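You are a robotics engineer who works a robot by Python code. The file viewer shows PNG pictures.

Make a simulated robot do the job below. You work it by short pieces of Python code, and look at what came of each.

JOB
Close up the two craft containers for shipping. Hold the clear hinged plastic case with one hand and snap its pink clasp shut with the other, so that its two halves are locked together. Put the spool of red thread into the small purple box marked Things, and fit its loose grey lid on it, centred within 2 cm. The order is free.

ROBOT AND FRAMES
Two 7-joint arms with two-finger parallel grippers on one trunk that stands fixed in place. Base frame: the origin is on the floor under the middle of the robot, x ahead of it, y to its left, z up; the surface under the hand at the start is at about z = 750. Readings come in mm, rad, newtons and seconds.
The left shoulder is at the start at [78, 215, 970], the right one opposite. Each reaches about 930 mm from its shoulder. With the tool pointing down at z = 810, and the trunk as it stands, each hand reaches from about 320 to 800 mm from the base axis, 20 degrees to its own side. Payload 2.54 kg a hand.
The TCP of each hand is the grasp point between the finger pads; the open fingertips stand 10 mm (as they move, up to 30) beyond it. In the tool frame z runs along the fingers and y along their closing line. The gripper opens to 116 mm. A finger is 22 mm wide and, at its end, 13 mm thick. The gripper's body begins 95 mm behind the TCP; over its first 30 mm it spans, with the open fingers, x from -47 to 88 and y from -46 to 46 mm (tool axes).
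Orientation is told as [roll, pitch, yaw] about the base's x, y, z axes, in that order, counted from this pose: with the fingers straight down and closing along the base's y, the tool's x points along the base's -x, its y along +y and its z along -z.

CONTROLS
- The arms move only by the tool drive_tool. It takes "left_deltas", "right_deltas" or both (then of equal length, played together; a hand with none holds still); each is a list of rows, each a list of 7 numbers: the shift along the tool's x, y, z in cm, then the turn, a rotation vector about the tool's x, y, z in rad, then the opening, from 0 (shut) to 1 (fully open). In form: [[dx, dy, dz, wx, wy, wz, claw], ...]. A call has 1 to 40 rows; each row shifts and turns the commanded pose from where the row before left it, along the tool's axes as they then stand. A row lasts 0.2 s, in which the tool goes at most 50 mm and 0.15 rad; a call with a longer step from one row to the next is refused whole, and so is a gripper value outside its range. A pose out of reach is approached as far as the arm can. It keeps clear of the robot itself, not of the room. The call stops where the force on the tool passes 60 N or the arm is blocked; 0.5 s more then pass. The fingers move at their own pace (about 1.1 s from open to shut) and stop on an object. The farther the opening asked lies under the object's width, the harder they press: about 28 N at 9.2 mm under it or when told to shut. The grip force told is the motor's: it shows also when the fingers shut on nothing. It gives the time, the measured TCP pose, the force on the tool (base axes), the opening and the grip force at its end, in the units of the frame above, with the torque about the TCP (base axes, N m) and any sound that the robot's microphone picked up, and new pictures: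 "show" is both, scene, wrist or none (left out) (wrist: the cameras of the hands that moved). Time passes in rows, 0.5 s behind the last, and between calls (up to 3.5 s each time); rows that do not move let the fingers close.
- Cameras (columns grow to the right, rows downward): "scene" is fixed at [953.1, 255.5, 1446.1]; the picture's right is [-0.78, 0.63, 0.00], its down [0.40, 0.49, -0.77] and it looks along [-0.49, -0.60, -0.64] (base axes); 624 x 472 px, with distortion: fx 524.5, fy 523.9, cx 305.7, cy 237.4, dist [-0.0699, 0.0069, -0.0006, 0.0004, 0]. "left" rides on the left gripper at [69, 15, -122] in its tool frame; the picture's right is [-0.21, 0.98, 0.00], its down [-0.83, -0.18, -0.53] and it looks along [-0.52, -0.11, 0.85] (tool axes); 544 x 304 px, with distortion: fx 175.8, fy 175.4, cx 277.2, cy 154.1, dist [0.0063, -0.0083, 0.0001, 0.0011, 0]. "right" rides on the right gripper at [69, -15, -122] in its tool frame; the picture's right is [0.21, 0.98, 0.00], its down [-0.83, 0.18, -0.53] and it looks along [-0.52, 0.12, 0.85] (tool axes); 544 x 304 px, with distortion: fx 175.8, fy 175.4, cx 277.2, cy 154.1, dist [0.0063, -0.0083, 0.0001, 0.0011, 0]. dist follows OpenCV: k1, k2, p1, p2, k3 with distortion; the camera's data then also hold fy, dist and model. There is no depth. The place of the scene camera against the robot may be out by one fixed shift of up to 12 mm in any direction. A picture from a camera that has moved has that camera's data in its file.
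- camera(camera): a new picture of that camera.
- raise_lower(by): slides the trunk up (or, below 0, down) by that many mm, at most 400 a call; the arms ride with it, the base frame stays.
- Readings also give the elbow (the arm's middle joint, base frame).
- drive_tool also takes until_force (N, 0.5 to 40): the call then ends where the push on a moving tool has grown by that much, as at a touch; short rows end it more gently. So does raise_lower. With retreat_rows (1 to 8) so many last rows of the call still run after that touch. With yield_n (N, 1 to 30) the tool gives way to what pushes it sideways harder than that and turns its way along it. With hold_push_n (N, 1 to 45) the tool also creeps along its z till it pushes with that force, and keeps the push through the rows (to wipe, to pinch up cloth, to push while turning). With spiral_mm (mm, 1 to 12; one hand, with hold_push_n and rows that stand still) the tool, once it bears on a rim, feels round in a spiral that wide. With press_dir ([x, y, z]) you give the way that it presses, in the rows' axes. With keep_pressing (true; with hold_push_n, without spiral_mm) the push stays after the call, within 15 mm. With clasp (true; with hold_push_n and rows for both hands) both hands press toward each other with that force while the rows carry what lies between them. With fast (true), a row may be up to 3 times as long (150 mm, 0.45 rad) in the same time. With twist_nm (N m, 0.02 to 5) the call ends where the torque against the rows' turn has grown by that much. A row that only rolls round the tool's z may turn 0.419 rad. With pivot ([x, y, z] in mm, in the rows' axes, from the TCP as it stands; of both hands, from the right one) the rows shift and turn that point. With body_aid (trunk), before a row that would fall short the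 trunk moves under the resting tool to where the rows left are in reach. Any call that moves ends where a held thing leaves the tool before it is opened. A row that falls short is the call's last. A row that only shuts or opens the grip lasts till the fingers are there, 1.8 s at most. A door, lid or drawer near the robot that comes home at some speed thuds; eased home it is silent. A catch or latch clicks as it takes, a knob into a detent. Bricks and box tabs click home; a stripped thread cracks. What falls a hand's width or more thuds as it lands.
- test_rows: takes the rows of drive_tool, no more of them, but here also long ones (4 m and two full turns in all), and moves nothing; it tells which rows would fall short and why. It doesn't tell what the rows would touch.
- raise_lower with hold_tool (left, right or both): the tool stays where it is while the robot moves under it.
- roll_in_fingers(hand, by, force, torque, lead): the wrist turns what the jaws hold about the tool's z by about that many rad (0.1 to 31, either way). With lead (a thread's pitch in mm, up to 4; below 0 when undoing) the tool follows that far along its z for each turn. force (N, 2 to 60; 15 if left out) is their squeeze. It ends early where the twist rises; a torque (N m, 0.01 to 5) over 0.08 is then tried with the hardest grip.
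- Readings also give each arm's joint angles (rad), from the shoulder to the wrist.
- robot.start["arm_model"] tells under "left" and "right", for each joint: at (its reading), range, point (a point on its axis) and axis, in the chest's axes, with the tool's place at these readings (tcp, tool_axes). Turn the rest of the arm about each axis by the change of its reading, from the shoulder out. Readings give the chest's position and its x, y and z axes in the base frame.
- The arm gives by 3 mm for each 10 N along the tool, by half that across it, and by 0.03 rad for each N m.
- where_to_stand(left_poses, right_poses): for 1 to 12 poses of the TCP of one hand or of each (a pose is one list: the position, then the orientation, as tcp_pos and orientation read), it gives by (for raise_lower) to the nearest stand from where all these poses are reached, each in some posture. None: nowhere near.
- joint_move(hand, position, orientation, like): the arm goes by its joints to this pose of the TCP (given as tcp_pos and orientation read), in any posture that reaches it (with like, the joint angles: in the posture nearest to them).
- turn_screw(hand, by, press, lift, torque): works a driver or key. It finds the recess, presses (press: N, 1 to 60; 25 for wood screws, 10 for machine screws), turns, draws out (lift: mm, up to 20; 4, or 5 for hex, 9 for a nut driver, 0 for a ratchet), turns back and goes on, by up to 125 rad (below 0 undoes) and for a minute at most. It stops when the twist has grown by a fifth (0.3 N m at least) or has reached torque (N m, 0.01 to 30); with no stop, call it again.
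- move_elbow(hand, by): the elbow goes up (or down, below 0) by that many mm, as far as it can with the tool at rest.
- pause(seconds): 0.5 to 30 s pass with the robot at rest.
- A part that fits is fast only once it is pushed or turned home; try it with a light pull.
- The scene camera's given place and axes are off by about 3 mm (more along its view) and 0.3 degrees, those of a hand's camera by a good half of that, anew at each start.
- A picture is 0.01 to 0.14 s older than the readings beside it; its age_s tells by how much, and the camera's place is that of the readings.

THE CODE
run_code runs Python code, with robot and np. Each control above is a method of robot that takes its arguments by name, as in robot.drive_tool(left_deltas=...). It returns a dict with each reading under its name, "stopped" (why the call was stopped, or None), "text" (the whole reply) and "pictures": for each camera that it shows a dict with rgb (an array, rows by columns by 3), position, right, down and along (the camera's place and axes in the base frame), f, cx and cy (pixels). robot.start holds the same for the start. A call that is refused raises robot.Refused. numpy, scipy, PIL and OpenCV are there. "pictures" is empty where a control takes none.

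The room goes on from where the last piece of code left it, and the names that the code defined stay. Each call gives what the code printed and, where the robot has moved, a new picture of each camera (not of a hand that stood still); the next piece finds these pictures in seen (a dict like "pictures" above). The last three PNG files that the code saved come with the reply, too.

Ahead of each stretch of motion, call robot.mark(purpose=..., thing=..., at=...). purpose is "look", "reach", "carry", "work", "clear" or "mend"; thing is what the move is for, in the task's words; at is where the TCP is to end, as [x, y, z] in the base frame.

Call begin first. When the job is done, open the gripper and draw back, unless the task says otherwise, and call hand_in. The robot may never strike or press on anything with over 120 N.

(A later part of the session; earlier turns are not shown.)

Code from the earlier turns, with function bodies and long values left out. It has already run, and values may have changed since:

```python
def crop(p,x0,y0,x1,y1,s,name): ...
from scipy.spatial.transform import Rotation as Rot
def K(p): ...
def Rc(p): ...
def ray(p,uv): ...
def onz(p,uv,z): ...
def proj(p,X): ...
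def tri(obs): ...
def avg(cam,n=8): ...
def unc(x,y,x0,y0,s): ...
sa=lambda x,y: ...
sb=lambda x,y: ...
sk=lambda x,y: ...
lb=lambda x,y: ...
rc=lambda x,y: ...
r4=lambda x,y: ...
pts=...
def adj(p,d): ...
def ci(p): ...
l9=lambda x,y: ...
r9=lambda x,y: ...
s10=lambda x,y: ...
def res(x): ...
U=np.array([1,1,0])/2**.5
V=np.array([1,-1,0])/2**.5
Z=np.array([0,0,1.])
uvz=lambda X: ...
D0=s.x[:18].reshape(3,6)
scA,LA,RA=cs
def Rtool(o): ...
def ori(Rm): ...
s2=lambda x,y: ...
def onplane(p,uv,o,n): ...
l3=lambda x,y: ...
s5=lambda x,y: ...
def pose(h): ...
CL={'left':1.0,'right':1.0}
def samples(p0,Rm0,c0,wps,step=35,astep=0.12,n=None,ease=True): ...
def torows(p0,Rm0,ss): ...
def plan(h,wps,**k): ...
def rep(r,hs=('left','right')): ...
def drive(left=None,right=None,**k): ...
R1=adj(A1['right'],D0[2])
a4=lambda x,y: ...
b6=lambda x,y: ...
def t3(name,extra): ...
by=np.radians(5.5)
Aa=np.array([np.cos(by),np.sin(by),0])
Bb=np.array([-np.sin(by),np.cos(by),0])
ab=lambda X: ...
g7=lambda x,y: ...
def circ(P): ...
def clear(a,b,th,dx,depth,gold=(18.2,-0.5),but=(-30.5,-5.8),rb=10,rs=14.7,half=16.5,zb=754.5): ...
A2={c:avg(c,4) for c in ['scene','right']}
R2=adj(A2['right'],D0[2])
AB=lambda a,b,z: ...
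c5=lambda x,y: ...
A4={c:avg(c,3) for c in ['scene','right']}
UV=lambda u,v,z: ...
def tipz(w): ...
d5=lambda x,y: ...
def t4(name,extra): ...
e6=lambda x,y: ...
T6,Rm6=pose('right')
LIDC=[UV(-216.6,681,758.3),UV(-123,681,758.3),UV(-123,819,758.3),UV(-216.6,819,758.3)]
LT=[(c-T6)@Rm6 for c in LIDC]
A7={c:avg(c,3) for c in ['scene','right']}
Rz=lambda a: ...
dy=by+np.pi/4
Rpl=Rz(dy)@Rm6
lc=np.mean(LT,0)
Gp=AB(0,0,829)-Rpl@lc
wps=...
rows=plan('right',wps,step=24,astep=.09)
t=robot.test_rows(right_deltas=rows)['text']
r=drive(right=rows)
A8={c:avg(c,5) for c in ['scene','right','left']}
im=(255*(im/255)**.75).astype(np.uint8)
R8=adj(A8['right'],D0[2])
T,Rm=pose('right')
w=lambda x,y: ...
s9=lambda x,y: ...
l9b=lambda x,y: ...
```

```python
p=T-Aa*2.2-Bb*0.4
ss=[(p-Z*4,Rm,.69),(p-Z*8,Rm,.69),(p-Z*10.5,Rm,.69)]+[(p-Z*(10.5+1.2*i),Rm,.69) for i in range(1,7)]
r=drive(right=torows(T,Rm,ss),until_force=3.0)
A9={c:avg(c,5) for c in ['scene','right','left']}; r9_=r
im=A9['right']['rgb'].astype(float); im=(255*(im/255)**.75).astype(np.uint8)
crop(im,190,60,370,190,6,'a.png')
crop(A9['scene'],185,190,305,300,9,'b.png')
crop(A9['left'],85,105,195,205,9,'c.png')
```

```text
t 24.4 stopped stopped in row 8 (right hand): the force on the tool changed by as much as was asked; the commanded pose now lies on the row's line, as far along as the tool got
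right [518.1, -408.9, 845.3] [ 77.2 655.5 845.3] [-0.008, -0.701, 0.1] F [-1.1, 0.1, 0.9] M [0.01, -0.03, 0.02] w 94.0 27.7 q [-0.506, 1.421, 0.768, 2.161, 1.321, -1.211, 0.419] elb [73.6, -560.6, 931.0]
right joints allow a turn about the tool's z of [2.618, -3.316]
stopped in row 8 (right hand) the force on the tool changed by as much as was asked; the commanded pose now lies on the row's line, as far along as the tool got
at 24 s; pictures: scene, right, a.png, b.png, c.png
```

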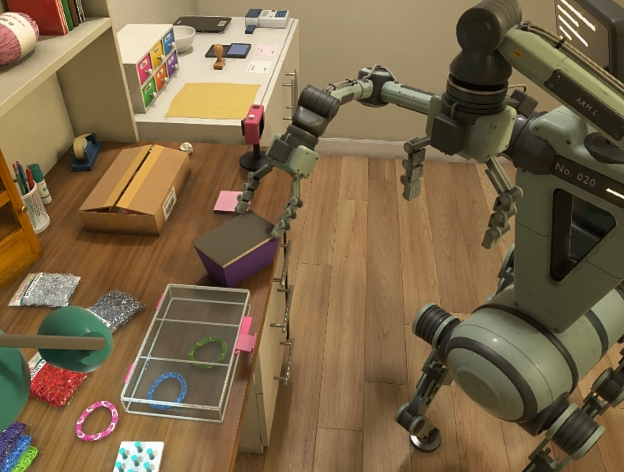

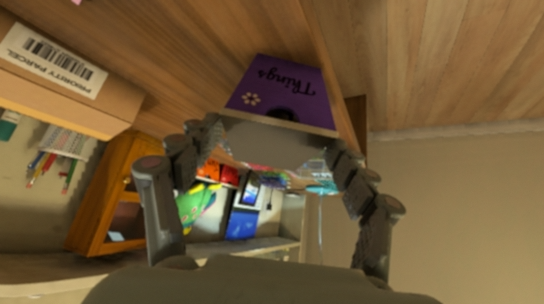

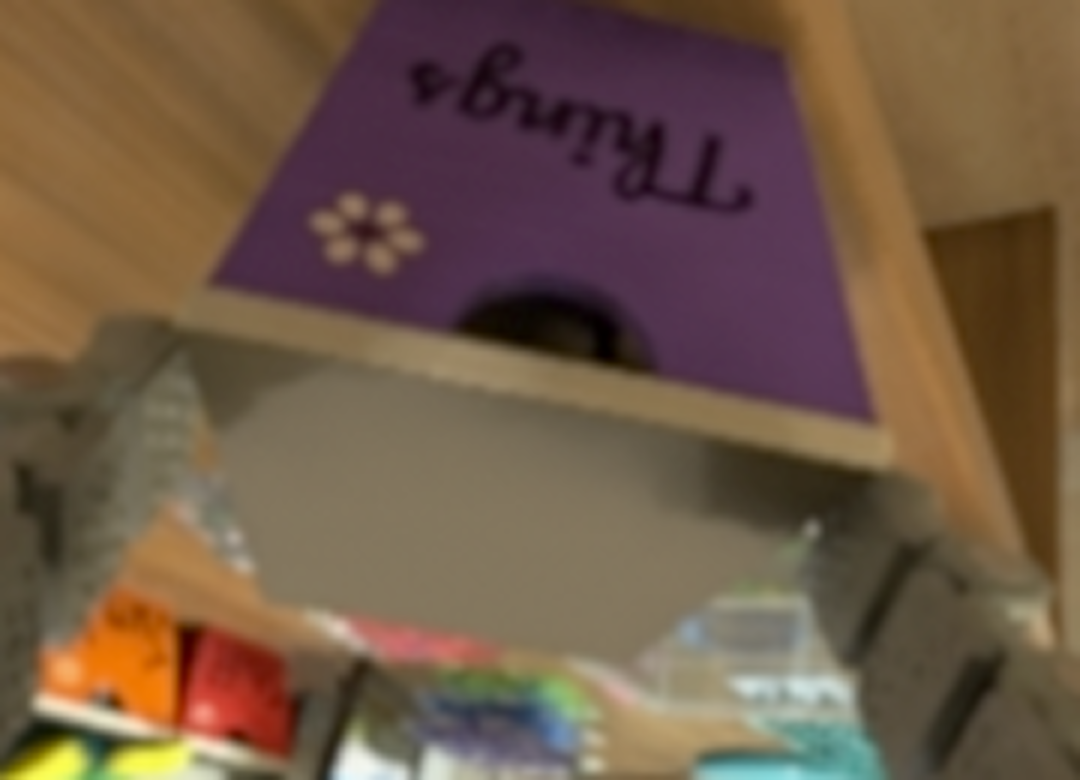

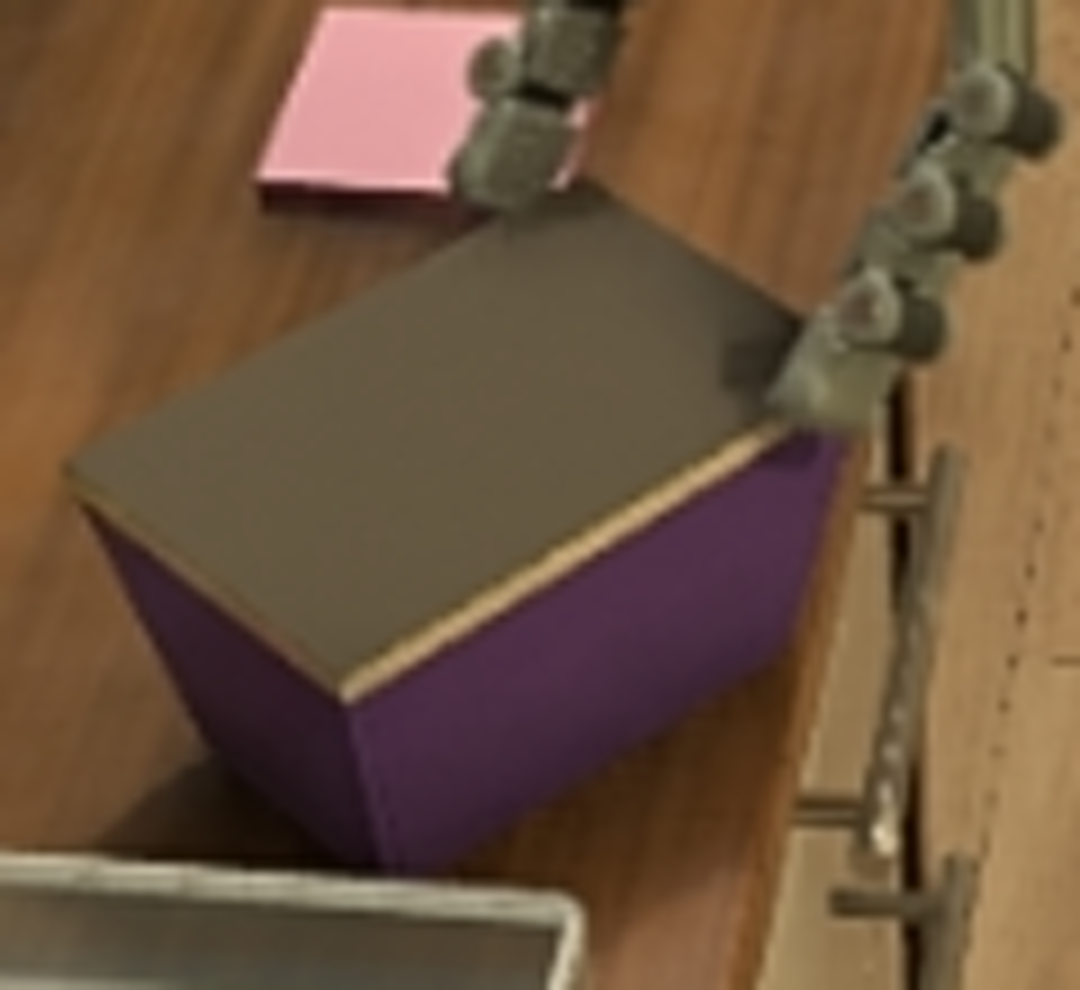

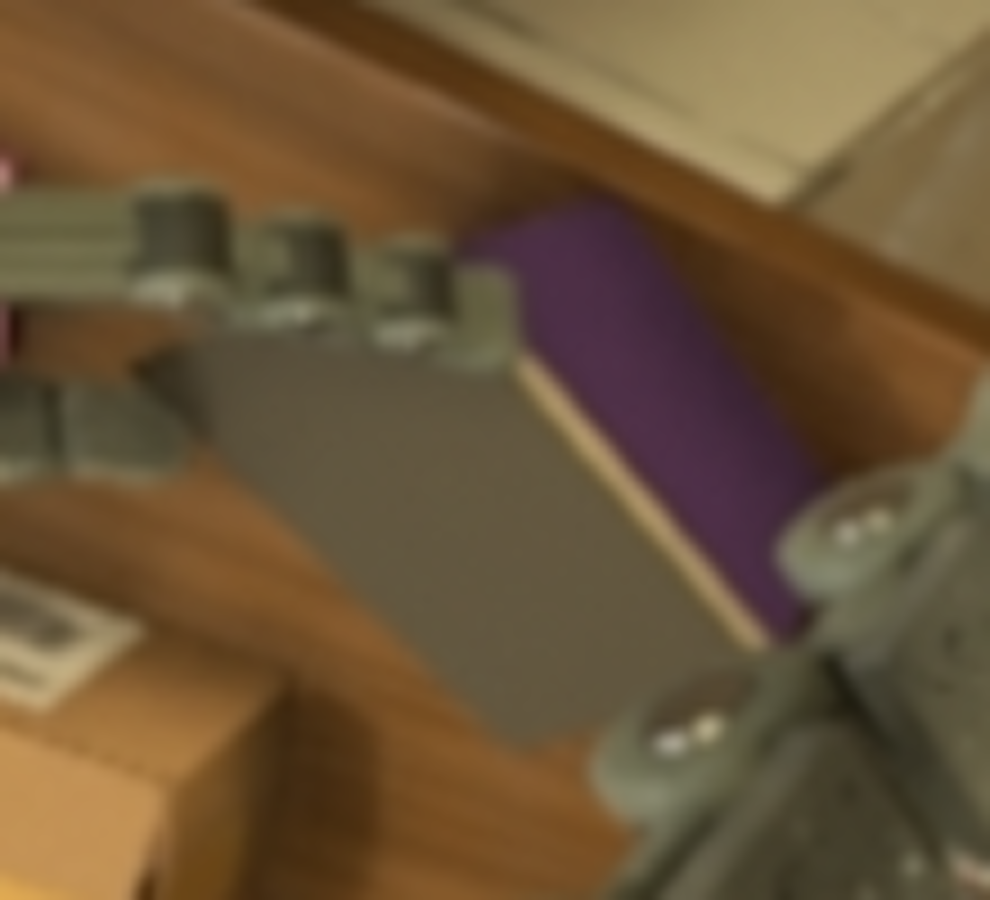

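```python
crop(A2['right'],465,150,535,220,14,'a.png')
crop(A4['right'],340,215,400,270,16,'b.png')
Lh=avg('left',12)
crop(Lh,205,160,250,190,22,'c.png')
```

```text
at 24 s; pictures: a.png, b.png, c.png
```

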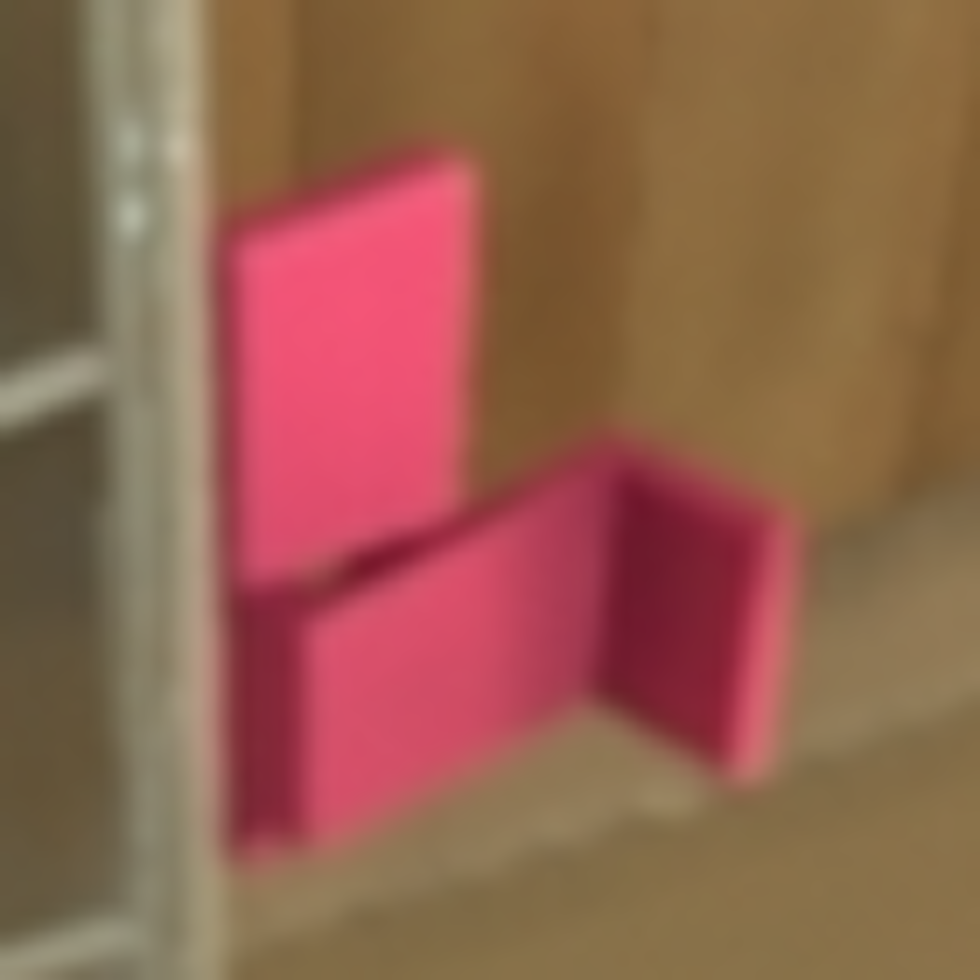

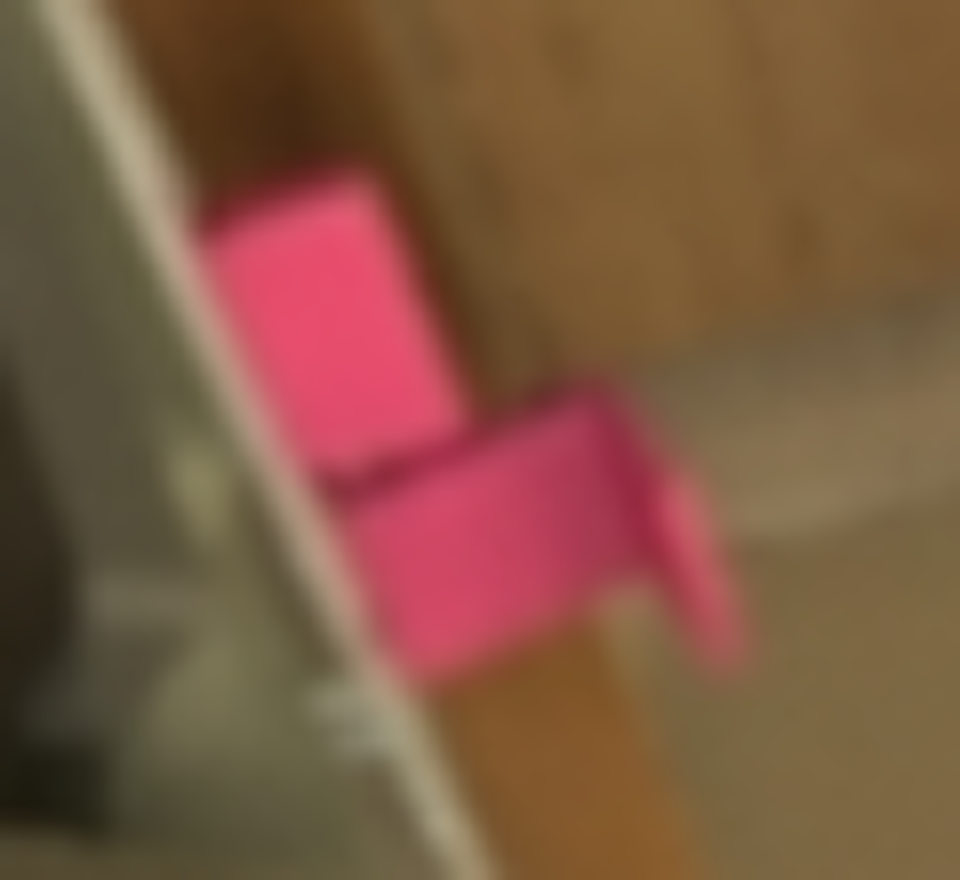

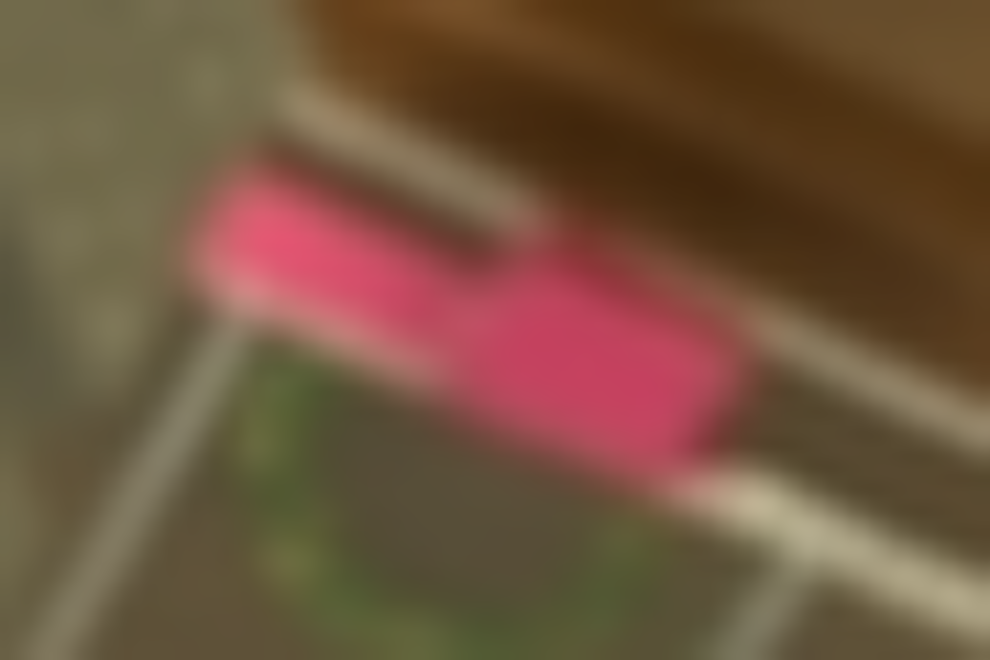

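```python
R4=adj(A4['right'],D0[2])
k2=lambda x,y:(R2,unc(x,y,465,150,14)); k1=lambda x,y:(R1,unc(x,y,410,110,12)); k4=lambda x,y:(R4,unc(x,y,340,215,16)); ks=lambda x,y:(scA,unc(x,y,215,295,14)); kl=lambda x,y:(LA,unc(x,y,205,160,22))
for n,o in dict(tab_out=[k2(480,155),k1(413,258),k4(372,170),ks(528,308)],
 hook_top_m=[k2(782,512),k1(650,505),k4(672,465),ks(578,528)],
 hook_top_p=[k2(745,785),k1(662,715),k4(732,672),ks(528,755)],
 bend_m=[k2(620,460),k1(555,485),k4(595,400),ks(548,572)],
 bend_p=[k2(592,695),k1(572,672),ks(505,785)],
 root_m=[k2(305,620),k1(343,595),ks(352,542)],
 root_p=[k2(305,850),k1(372,785),k4(420,688),ks(292,755)],
 ).items():
    X,e=tri(o);print(n,uvz(X),e)
print([uvz(onz(*k2(*q),785.5)) for q in [(210,100),(228,900)]])
```

```text
tab_out [283.3 638.  788.4] [array([-2.7, -0. ]), array([-0.5,  0.3]), array([0.6, 0.7]), array([ 1. , -0.5])]
hook_top_m [323.4 624.2 797.1] [array([-2.4, -0.1]), array([-0.8,  0.3]), array([0.7, 0.8]), array([ 1.1, -0.5])]
hook_top_p [357.3 624.9 798.2] [array([-2. ,  0.1]), array([-0.2,  0.2]), array([0.8, 0.1]), array([ 0.5, -0.4])]
bend_m [323.7 627.8 789.3] [array([-2.2,  0.3]), array([-0.6,  0.3]), array([0.3, 0.4]), array([ 1.3, -0.5])]
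bend_p [355.  627.7 789.5] [array([-1.5,  0.7]), array([-0.1,  0. ]), array([ 1. , -0.3])]
root_m [324.7 651.4 792.2] [array([-1.5,  0. ]), array([0.3, 0.3]), array([ 0.6, -0.2])]
root_p [356.5 652.2 793.1] [array([-1.6,  0.7]), array([ 0.4, -0.2]), array([ 0.3, -0.2]), array([ 0.4, -0.2])]
[array([272. , 650.2, 785.5]), array([375. , 650.2, 785.5])]
at 24 s; pictures: none, as the robot has not moved
```

```python
Rh=Rtool([0,-0.30,0.33])
Hc=UV(322,738,786.5)-Rh@np.array([11,0,26.5]); print(Hc,uvz(Hc))
RL=lambda deg:Rtool([0,-np.radians(deg),-np.pi/4])
Lc=UV(340,625,798)-RL(25)@np.array([1,0,28.5]); print(Lc,uvz(Lc))
T,Rm=pose('right'); CL['right']=0.93
n=18
rr=plan('right',[(T+Z*30-Aa*3,Rm,.93),(T+Z*52+np.array([40,28,0]),Rtool([0,-.63,.14]),.85),(Hc+Z*62+np.array([-40,-14,0]),Rtool([0,-.34,.31]),.5),(Hc+Z*10,Rh,.45)],n=n)
ll=plan('left',[(Lc+Z*75-V*32-U*5,Rtool([0,-.40,-.72]),0.05),(Lc+Z*20-V*4,RL(25),0.0)],n=n)
print(np.round(rr,2));print(np.round(ll,2))
Le=UV(340,641,761.5)-RL(70)@np.array([5,0,28.5])
print(robot.test_rows(right_deltas=rr+torows(Hc+Z*10,Rh,[(Hc-Z*5,Rh,.45)]*2),left_deltas=ll+torows(Lc+Z*20-V*4,RL(25),[(Lc,RL(25),0),(Le,RL(70),0)]))['text'])
```

```text
[ 752.06613687 -293.28882302  815.06713924] [324.4 739.2 815.1]
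[ 674.48206742 -193.64945622  824.25239019] [340.  613.9 824.3]
[[-0.41 -0.01 -0.75  0.    0.    0.    0.93]
 [-0.91 -0.01 -1.28  0.    0.    0.    0.93]
 [-1.11  0.2  -0.76 -0.    0.01 -0.    0.92]
 [-1.97  0.94  0.35 -0.01  0.03 -0.01  0.89]
 [-1.98  1.04  0.92 -0.01  0.03 -0.01  0.86]
 [-1.46  0.73  1.08 -0.01  0.03 -0.01  0.82]
 [-1.56  0.68  1.17 -0.01  0.04 -0.02  0.78]
 [-1.65  0.63  1.21 -0.01  0.04 -0.02  0.73]
 [-1.71  0.55  1.22 -0.01  0.04 -0.02  0.68]
 [-1.73  0.47  1.2  -0.01  0.04 -0.02  0.64]
 [-1.7   0.37  1.15 -0.01  0.04 -0.02  0.59]
 [-1.63  0.28  1.09 -0.01  0.03 -0.02  0.55]
 [-1.49  0.19  1.03 -0.01  0.03 -0.01  0.52]
 [-1.29  0.11  0.99 -0.    0.02 -0.01  0.5 ]
 [-0.93  0.06  1.54 -0.    0.01 -0.01  0.48]
 [-0.64  0.02  2.06 -0.    0.01 -0.01  0.46]
 [-0.37 -0.01  1.67 -0.    0.01 -0.    0.45]
 [-0.16 -0.02  0.77 -0.    0.   -0.    0.45]]
[[-0.59 -0.53  0.23  0.   -0.02  0.03  0.96]
 [-1.25 -1.06  0.55  0.01 -0.03  0.06  0.87]
 [-1.66 -1.25  0.89  0.01 -0.04  0.07  0.77]
 [-1.62 -1.06  1.06  0.01 -0.04  0.07  0.67]
 [-1.56 -0.87  1.21  0.01 -0.04  0.07  0.57]
 [-1.47 -0.71  1.35  0.01 -0.03  0.06  0.49]
 [-1.37 -0.56  1.46  0.01 -0.03  0.06  0.41]
 [-1.26 -0.43  1.55  0.01 -0.03  0.05  0.33]
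 [-1.14 -0.31  1.63  0.01 -0.03  0.05  0.27]
 [-1.02 -0.21  1.69  0.01 -0.03  0.05  0.21]
 [-0.89 -0.13  1.74  0.01 -0.02  0.04  0.16]
 [-0.77 -0.05  1.77  0.01 -0.02  0.04  0.11]
 [-0.65  0.01  1.79  0.01 -0.02  0.03  0.08]
 [-0.54  0.06  1.79  0.01 -0.02  0.03  0.05]
 [-0.34  0.1   1.9   0.01 -0.01  0.02  0.03]
 [-0.1   0.12  2.05  0.01 -0.01  0.02  0.01]
 [ 0.03  0.11  1.57  0.01 -0.01  0.01  0.  ]
 [ 0.03  0.06  0.73  0.   -0.    0.    0.  ]]
every row is in reach
at 24 s; pictures: scene
```

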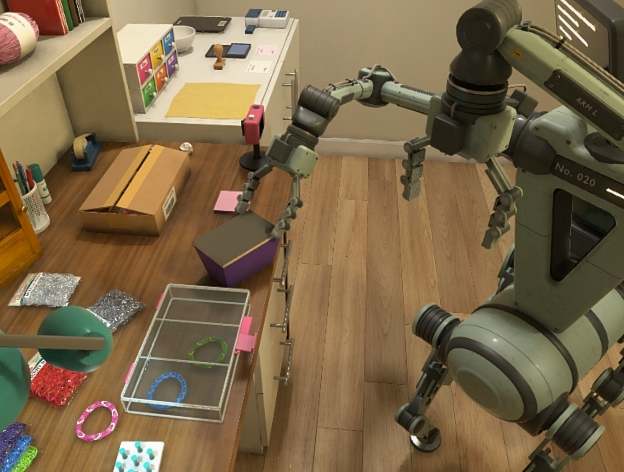

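```python
robot.mark(purpose='clear',thing='grey lid',at=[float(x) for x in T])
r=drive(right=[[0,0,0,0,0,0,0.93]])
A10={c:avg(c,6) for c in ['scene','right','left']}
im=A10['right']['rgb'].astype(float); im=(255*(im/255)**.75).astype(np.uint8)
crop(im,190,60,370,190,6,'a.png')
crop(A10['scene'],185,190,305,300,9,'b.png')
```

```text
t 25.1 stopped None
right [518.0, -408.9, 845.3] [ 77.1 655.4 845.3] [-0.008, -0.701, 0.1] F [0.5, 0.6, -0.2] M [0.02, -0.01, 0.02] w 108.1 0.0 q [-0.506, 1.421, 0.768, 2.162, 1.321, -1.211, 0.419] elb [73.6, -560.6, 931.0]
left_mean force [0.37, -0.14, 0.05]
right_mean force [-0.04, -0.03, 0.31]
right joints allow a turn about the tool's z of [2.618, -3.316]
at 25 s; pictures: scene, right, a.png, b.png
```

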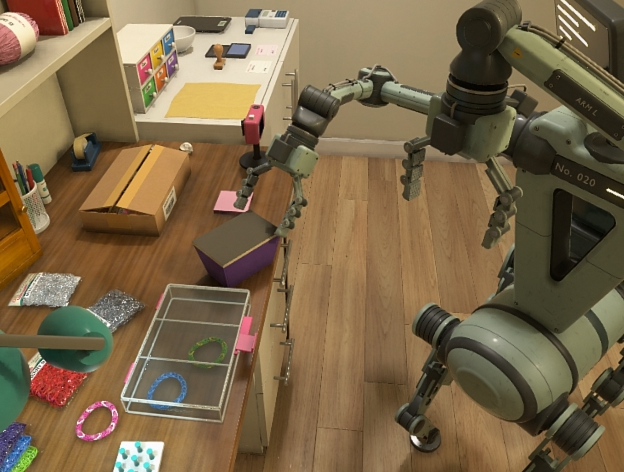

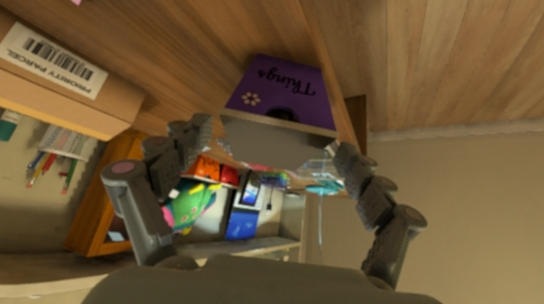

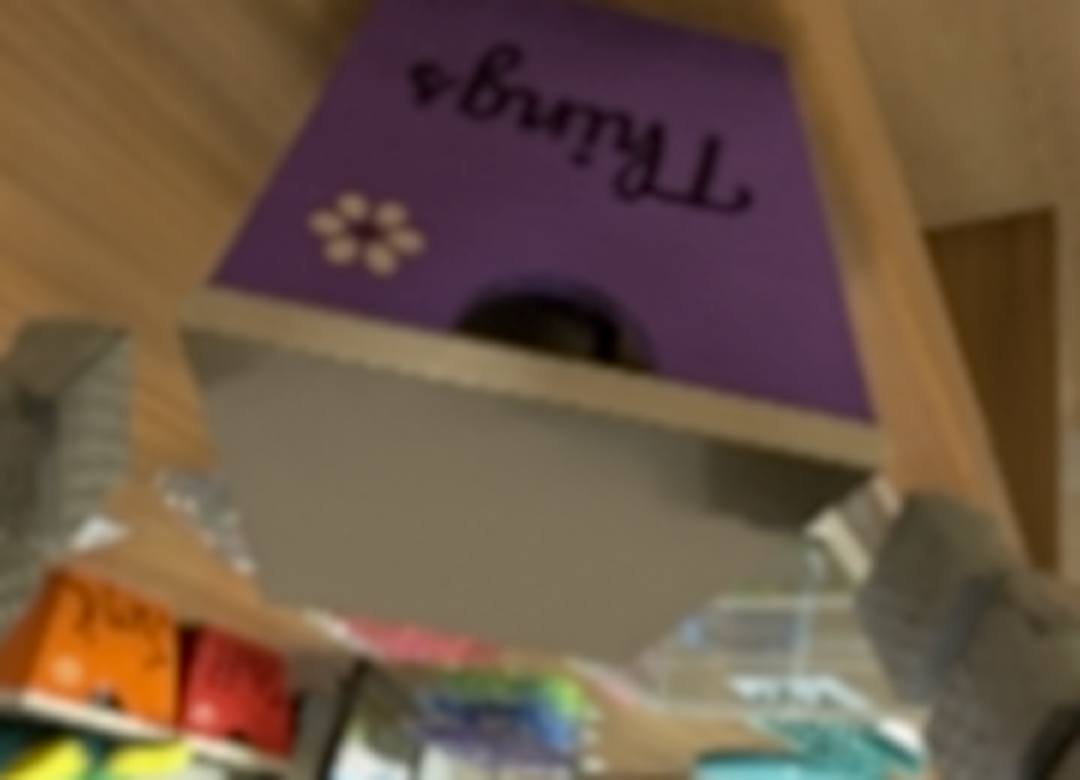

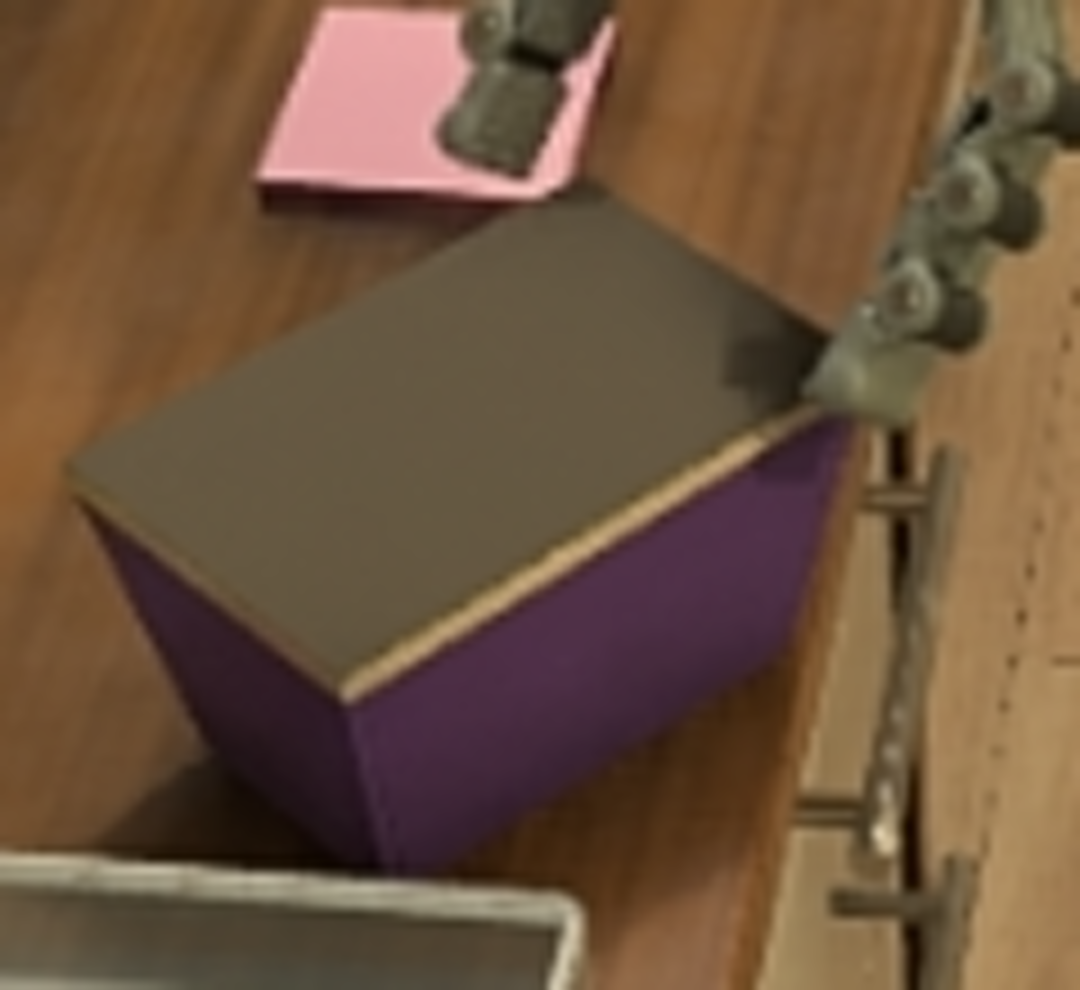

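```python
robot.mark(purpose='reach',thing='clear hinged plastic case and its pink clasp',at=[float(x) for x in Hc])
r=drive(left=ll,right=rr); print(r['chest position'])
A11={c:avg(c,6) for c in ['scene','right','left']}; r11=r
crop(A11['left'],215,70,345,180,8,'a.png')
crop(A11['scene'],180,230,320,390,6,'b.png')
crop(A11['right'],220,0,544,220,3.5,'c.png')
```

```text
t 29.1 stopped None
left [670.7, -191.5, 844.8] [338.8 609.7 844.8] [0.0, -0.438, -0.785] F [-0.1, 0.9, -0.4] M [-0.02, -0.04, 0.0] w 0.0 23.3 q [1.761, -0.084, -1.611, 0.977, 1.634, -1.21, 0.298] elb [418.4, 167.6, 1035.5]
right [752.7, -293.7, 825.3] [324.6 739.9 825.3] [0.007, -0.303, 0.328] F [-0.7, 0.0, -0.7] M [-0.02, -0.01, -0.01] w 53.2 0.0 q [-1.138, 2.56, 0.916, 1.018, 2.114, -1.138, -0.054] elb [354.0, -393.8, 1084.2]
left joints allow a turn about the tool's z of [3.142, -2.618]
right joints allow a turn about the tool's z of [2.967, -2.967]
[48.2, -0.4, 968.8]
at 29 s; pictures: scene, right, left, a.png, b.png, c.png
```

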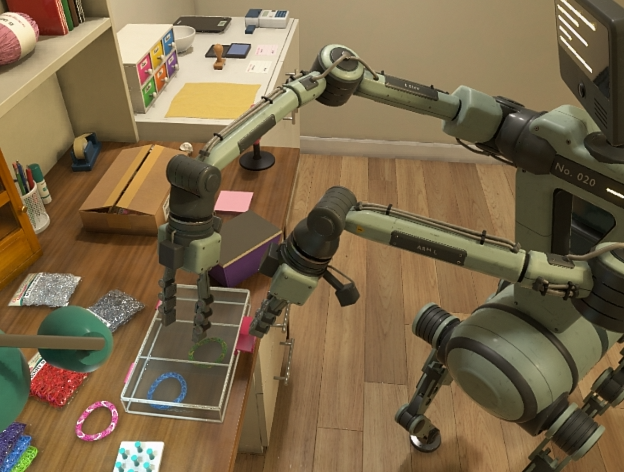

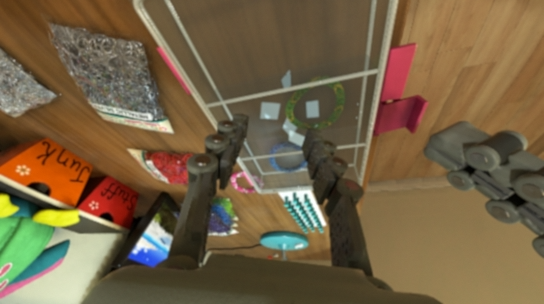

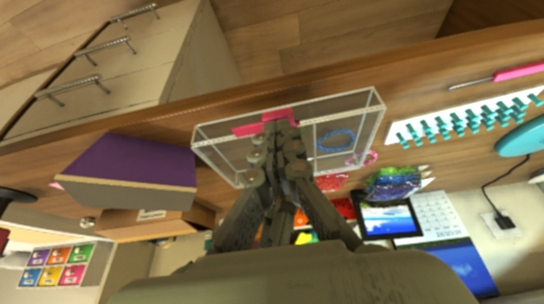

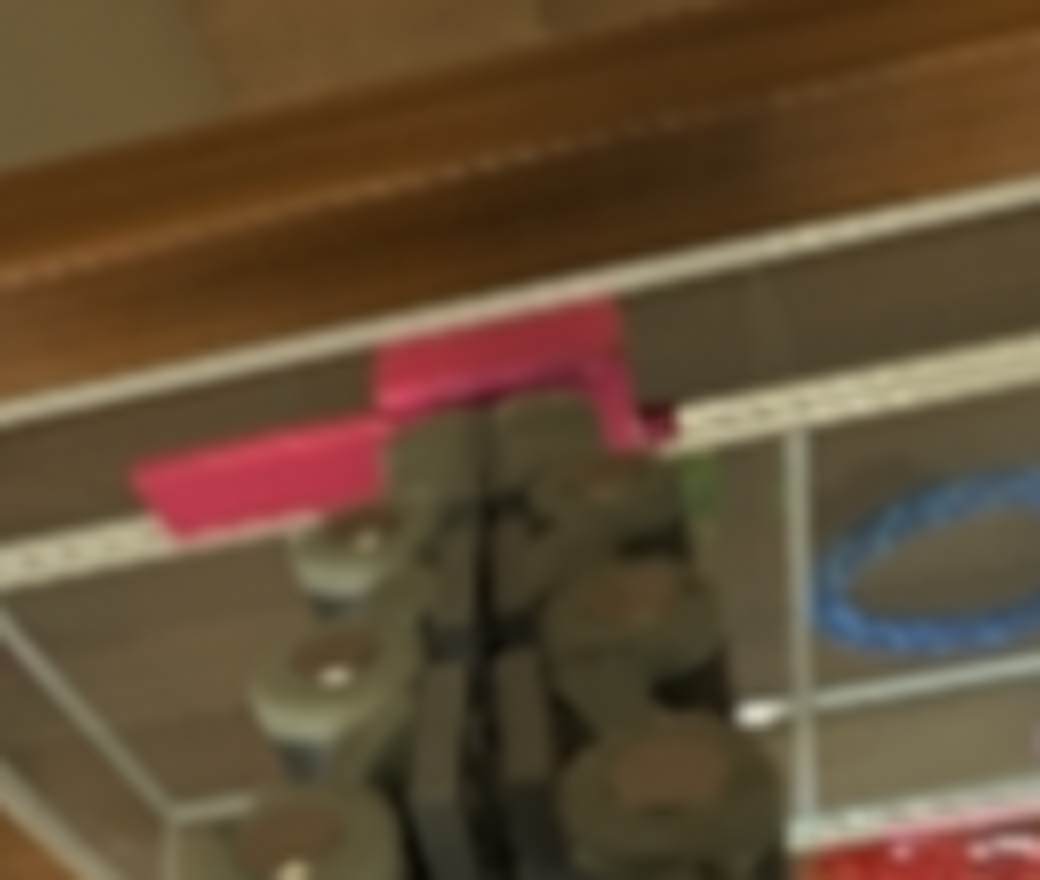

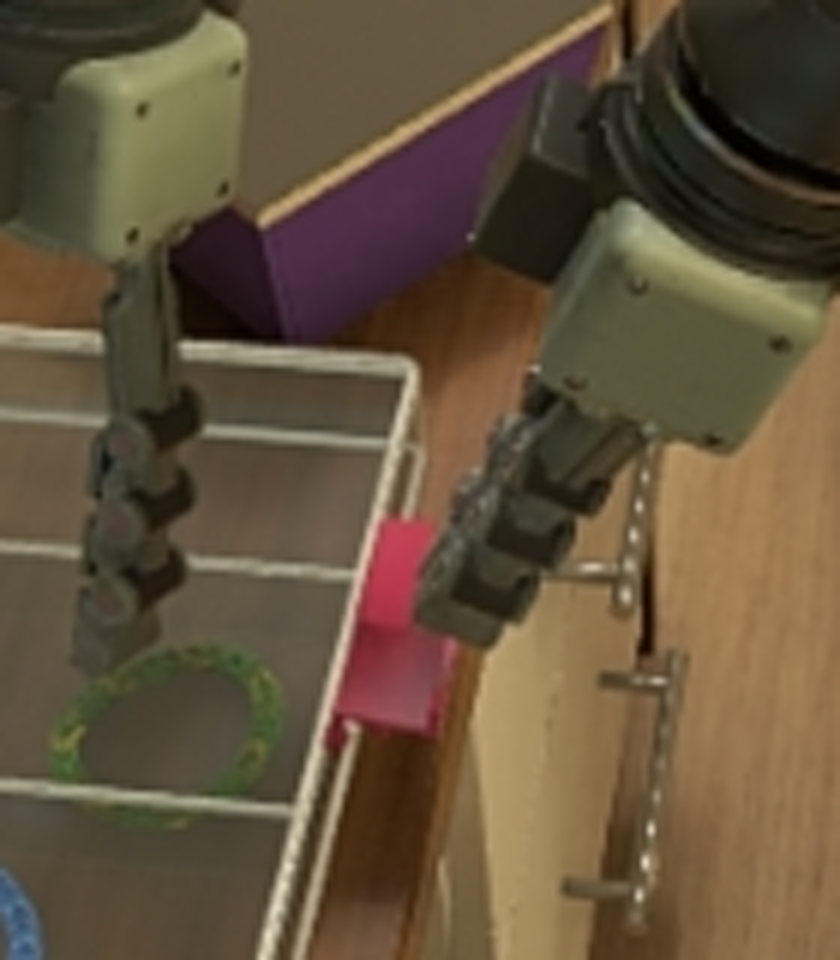

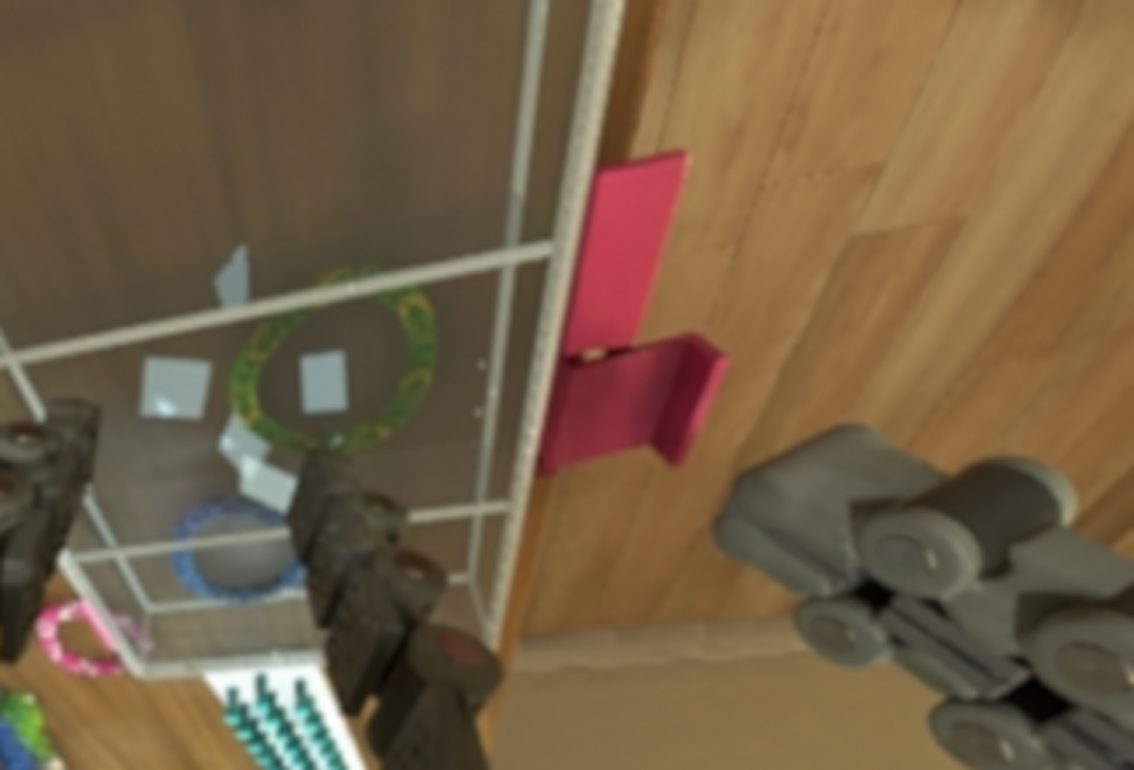

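```python
T,Rm=pose('right'); dn=Rm.T@(-Z)
robot.mark(purpose='work',thing='clear hinged plastic case (hold it)',at=[float(x) for x in Hc])
rows=[[*(dn*.45),0,0,0,.45],[*(dn*.35),0,0,0,.45]]+[[0,0,0,0,0,0,.45]]*4
rows=[[float(a) for a in q] for q in rows]
r=drive(right=rows,hold_push_n=16,keep_pressing=True,press_dir=[float(a) for a in dn])
print(r['text'][:300])
A12={c:avg(c,6) for c in ['scene','right','left']}; r12=r
crop(A12['left'],225,85,315,150,11,'a.png')
crop(A12['scene'],215,295,285,365,14,'b.png')
crop(A12['right'],350,70,480,190,8,'c.png')
```

```text
t 30.5 stopped None
right [752.8, -292.4, 819.5] [325.6 739.1 819.5] [0.002, -0.312, 0.328] F [-1.7, -0.6, 15.1] M [-0.09, 0.11, -0.02] w 53.6 4.1 q [-1.145, 2.557, 0.911, 1.03, 2.103, -1.115, -0.045] elb [354.7, -398.9, 1081.7]
left_mean force [-0.13, 0.24, 0.3]
right_mean force [-2.07, -1.22, 16.89]
right_still pressing with 16
right joints allow a turn about the tool's z of [2.967, -2.967]
time: 30.5
left_tcp_pos: [671.6, -190.8, 846.3]
left_orientation: [0.002, -0.439, -0.785]
left_wrist_force: [-0.2, 0.1, 0.0]
left_mean force: [-0.13, 0.24, 0.3]
left_moment: [0.01, 0.01, -0.03]
left_grip_width: 0.0
left_grasp_force: 23.6
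left_joint angles: [1.761, -0.084, -1.611, 0.979, 1.634, -1.21
at 31 s; pictures: scene, right, a.png, b.png, c.png
```

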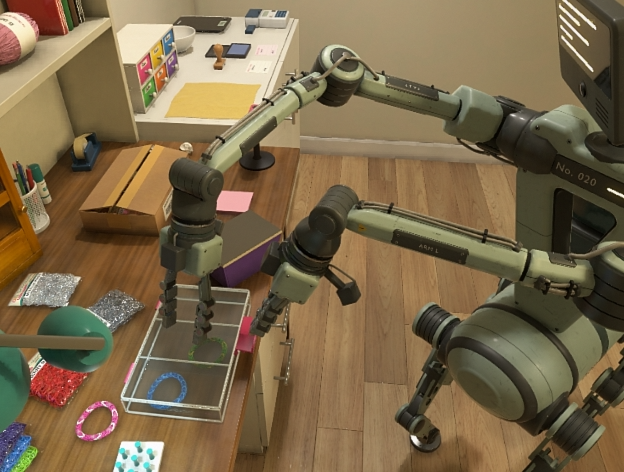

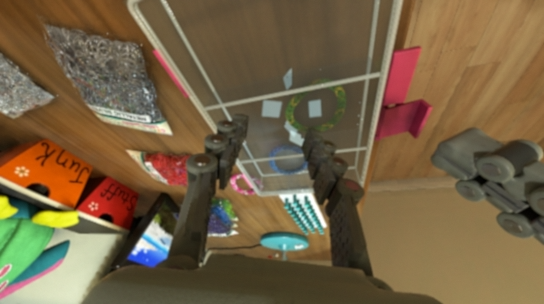

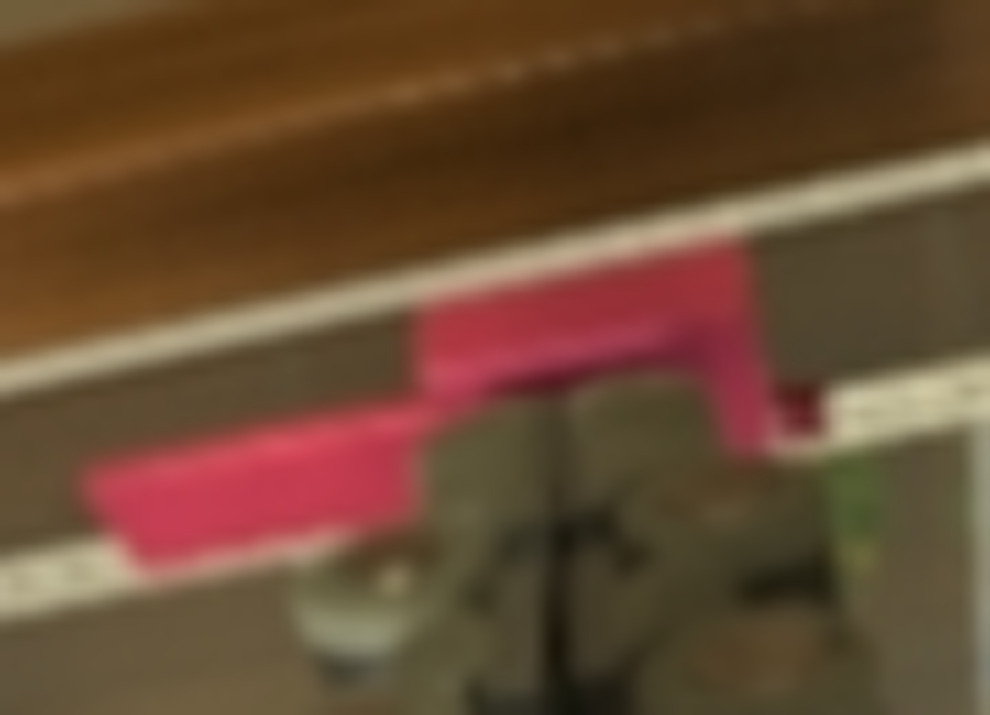

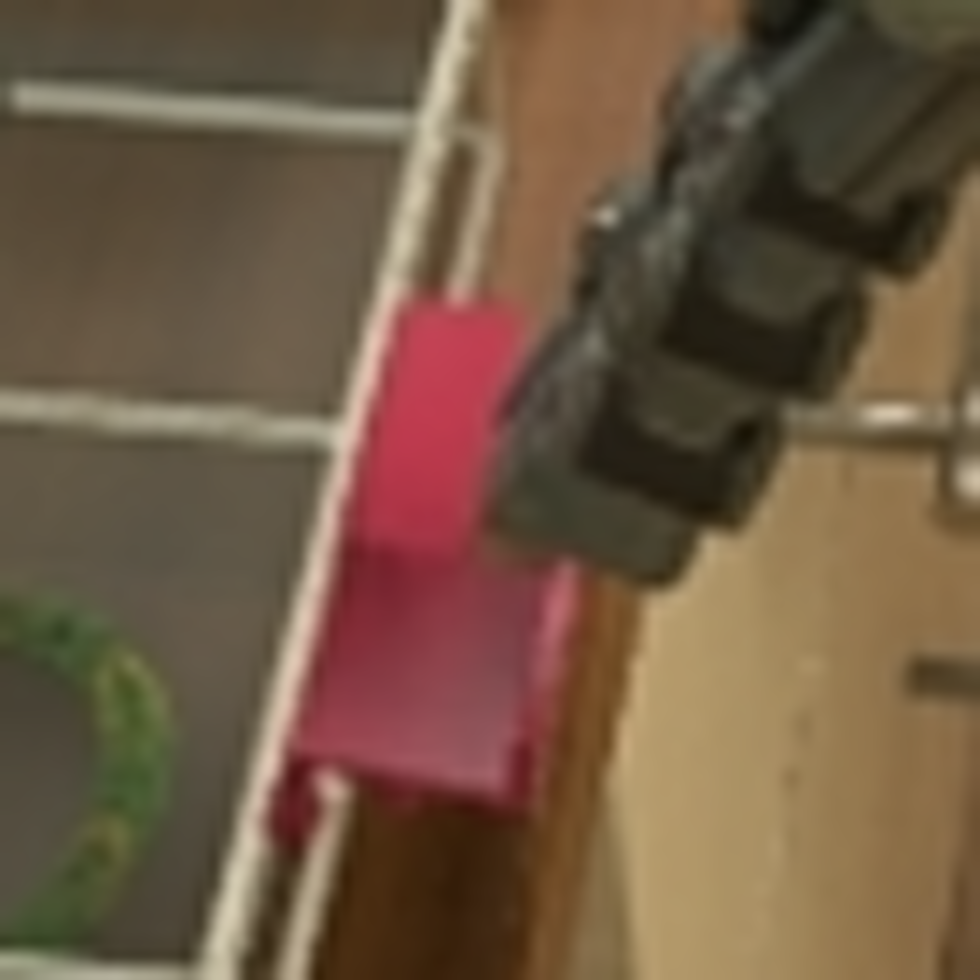

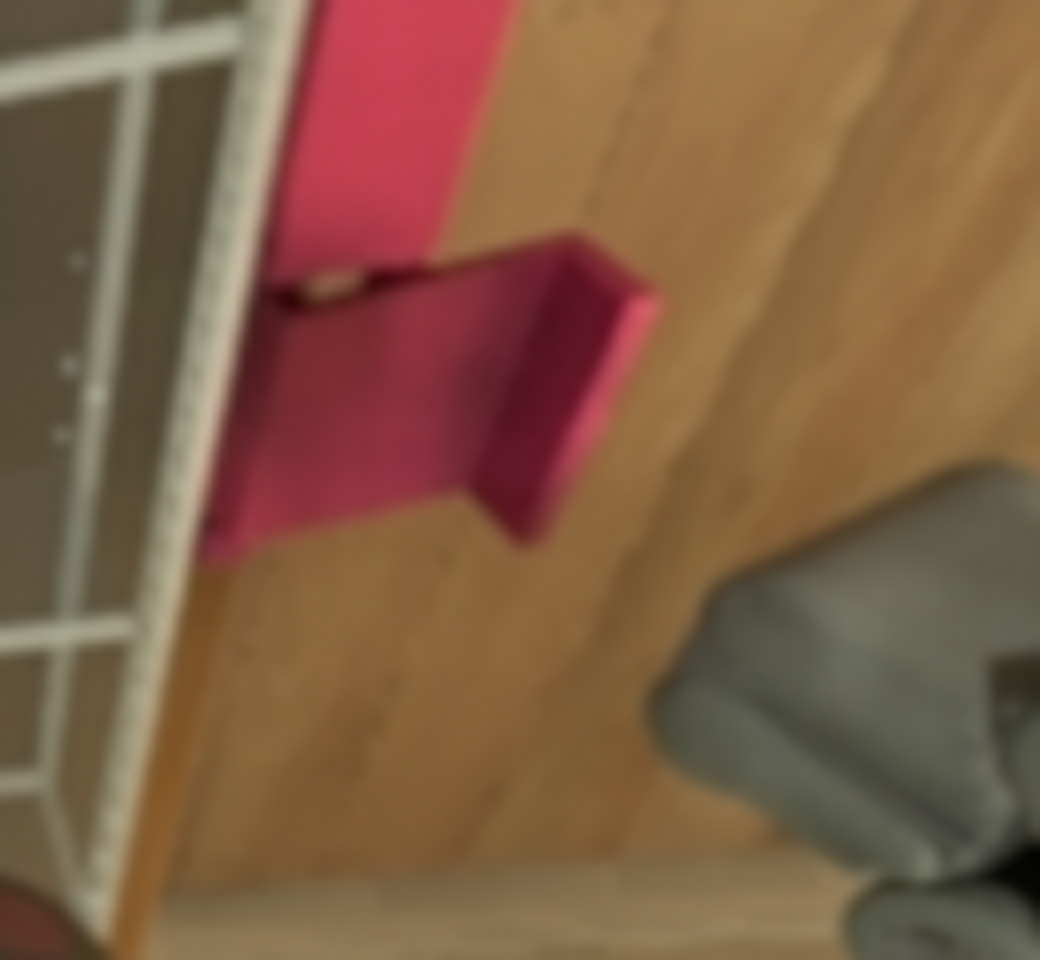

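```python
R12=adj(A12['right'],D0[2]); L12=A12['left']
mr=lambda x,y:(R12,unc(x,y,350,70,8)); ml=lambda x,y:(L12,unc(x,y,225,85,11))
for n,o in dict(lip_top_m=[mr(662,295),ml(418,380)],
 lip_top_p=[mr(540,545),ml(745,315),ks(535,755)],
 lip_bot_m=[mr(578,230),ml(415,305)],
 lip_bot_p=[ml(740,235),ks(530,812)],
 root_p=[mr(235,560),ml(768,455),ks(292,755)],
 catch=[ml(825,405),ks(290,835)],
 tab_out=[(R12,(420.5,45.5)),ml(80,475),ks(528,308)],
 fin_lo_m=[mr(985,460),ml(425,435)],
 fin_lo_p=[ml(705,375),ks(668,592)],
 fin_hi_p=[mr(648,715),ks(478,528)],
 ).items():
    X,e=tri(o);print(n,uvz(X),e)
T,Rm=pose('left'); print([uvz(T+Rm@np.array(q)) for q in [(11,-12,28.5),(11,12,28.5),(-11,12,28.5)]])
print('front bottom',[uvz(onz(*ml(*q),751)) for q in [(0,375),(985,160)]])
print('front top',[uvz(onplane(*ml(*q),V*656,V)) for q in [(0,565),(0,615),(985,360),(985,420)]])
print('desk edge',[uvz(onz(*ml(*q),750)) for q in [(200,135),(800,20)]])
crop(A12['left'],45,120,205,220,7,'a.png')
```

```text
lip_top_m [325.6 623.6 797.5] [array([ 0., -0.]), array([0., 0.])]
lip_top_p [357.1 624.5 797.5] [array([-0.3, -0.5]), array([0.6, 0.2]), array([ 0.3, -0.2])]
lip_bot_m [325.6 625.4 785.9] [array([ 0.2, -0.3]), array([0.2, 0.1])]
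lip_bot_p [357.2 625.9 785.9] [array([-0.2,  0.6]), array([0.2, 0.3])]
root_p [357.4 652.1 792.7] [array([ 0.6, -1.7]), array([1. , 1.4]), array([0.3, 0.4])]
catch [363.1 652.  785.8] [array([-0.2,  0.5]), array([0.2, 0.4])]
tab_out [284.5 638.9 786.9] [array([-0.2, -0.1]), array([-0.4,  0.9]), array([0.3, 0.7])]
fin_lo_m [329.4 608.7 818.9] [array([ 0.3, -0.3]), array([0.2, 0.1])]
fin_lo_p [351.6 609.3 819. ] [array([-0.5,  1. ]), array([0.3, 0.5])]
fin_hi_p [349.9 629.9 826.7] [array([-1.2,  0.2]), array([ 0.4, -0.2])]
[array([328. , 612. , 815.8]), array([352. , 612. , 815.8]), array([352. , 631.9, 825.2])]
front bottom [array([266.2, 654.3, 751. ]), array([387.6, 654.1, 751. ])]
front top [array([267.6, 656. , 780.2]), array([268.2, 656. , 787.7]), array([381.7, 656. , 779.7]), array([379.9, 656. , 788.1])]
desk edge [array([302. , 627.6, 750. ]), array([368.4, 630.3, 750. ])]
at 31 s; pictures: a.png
```

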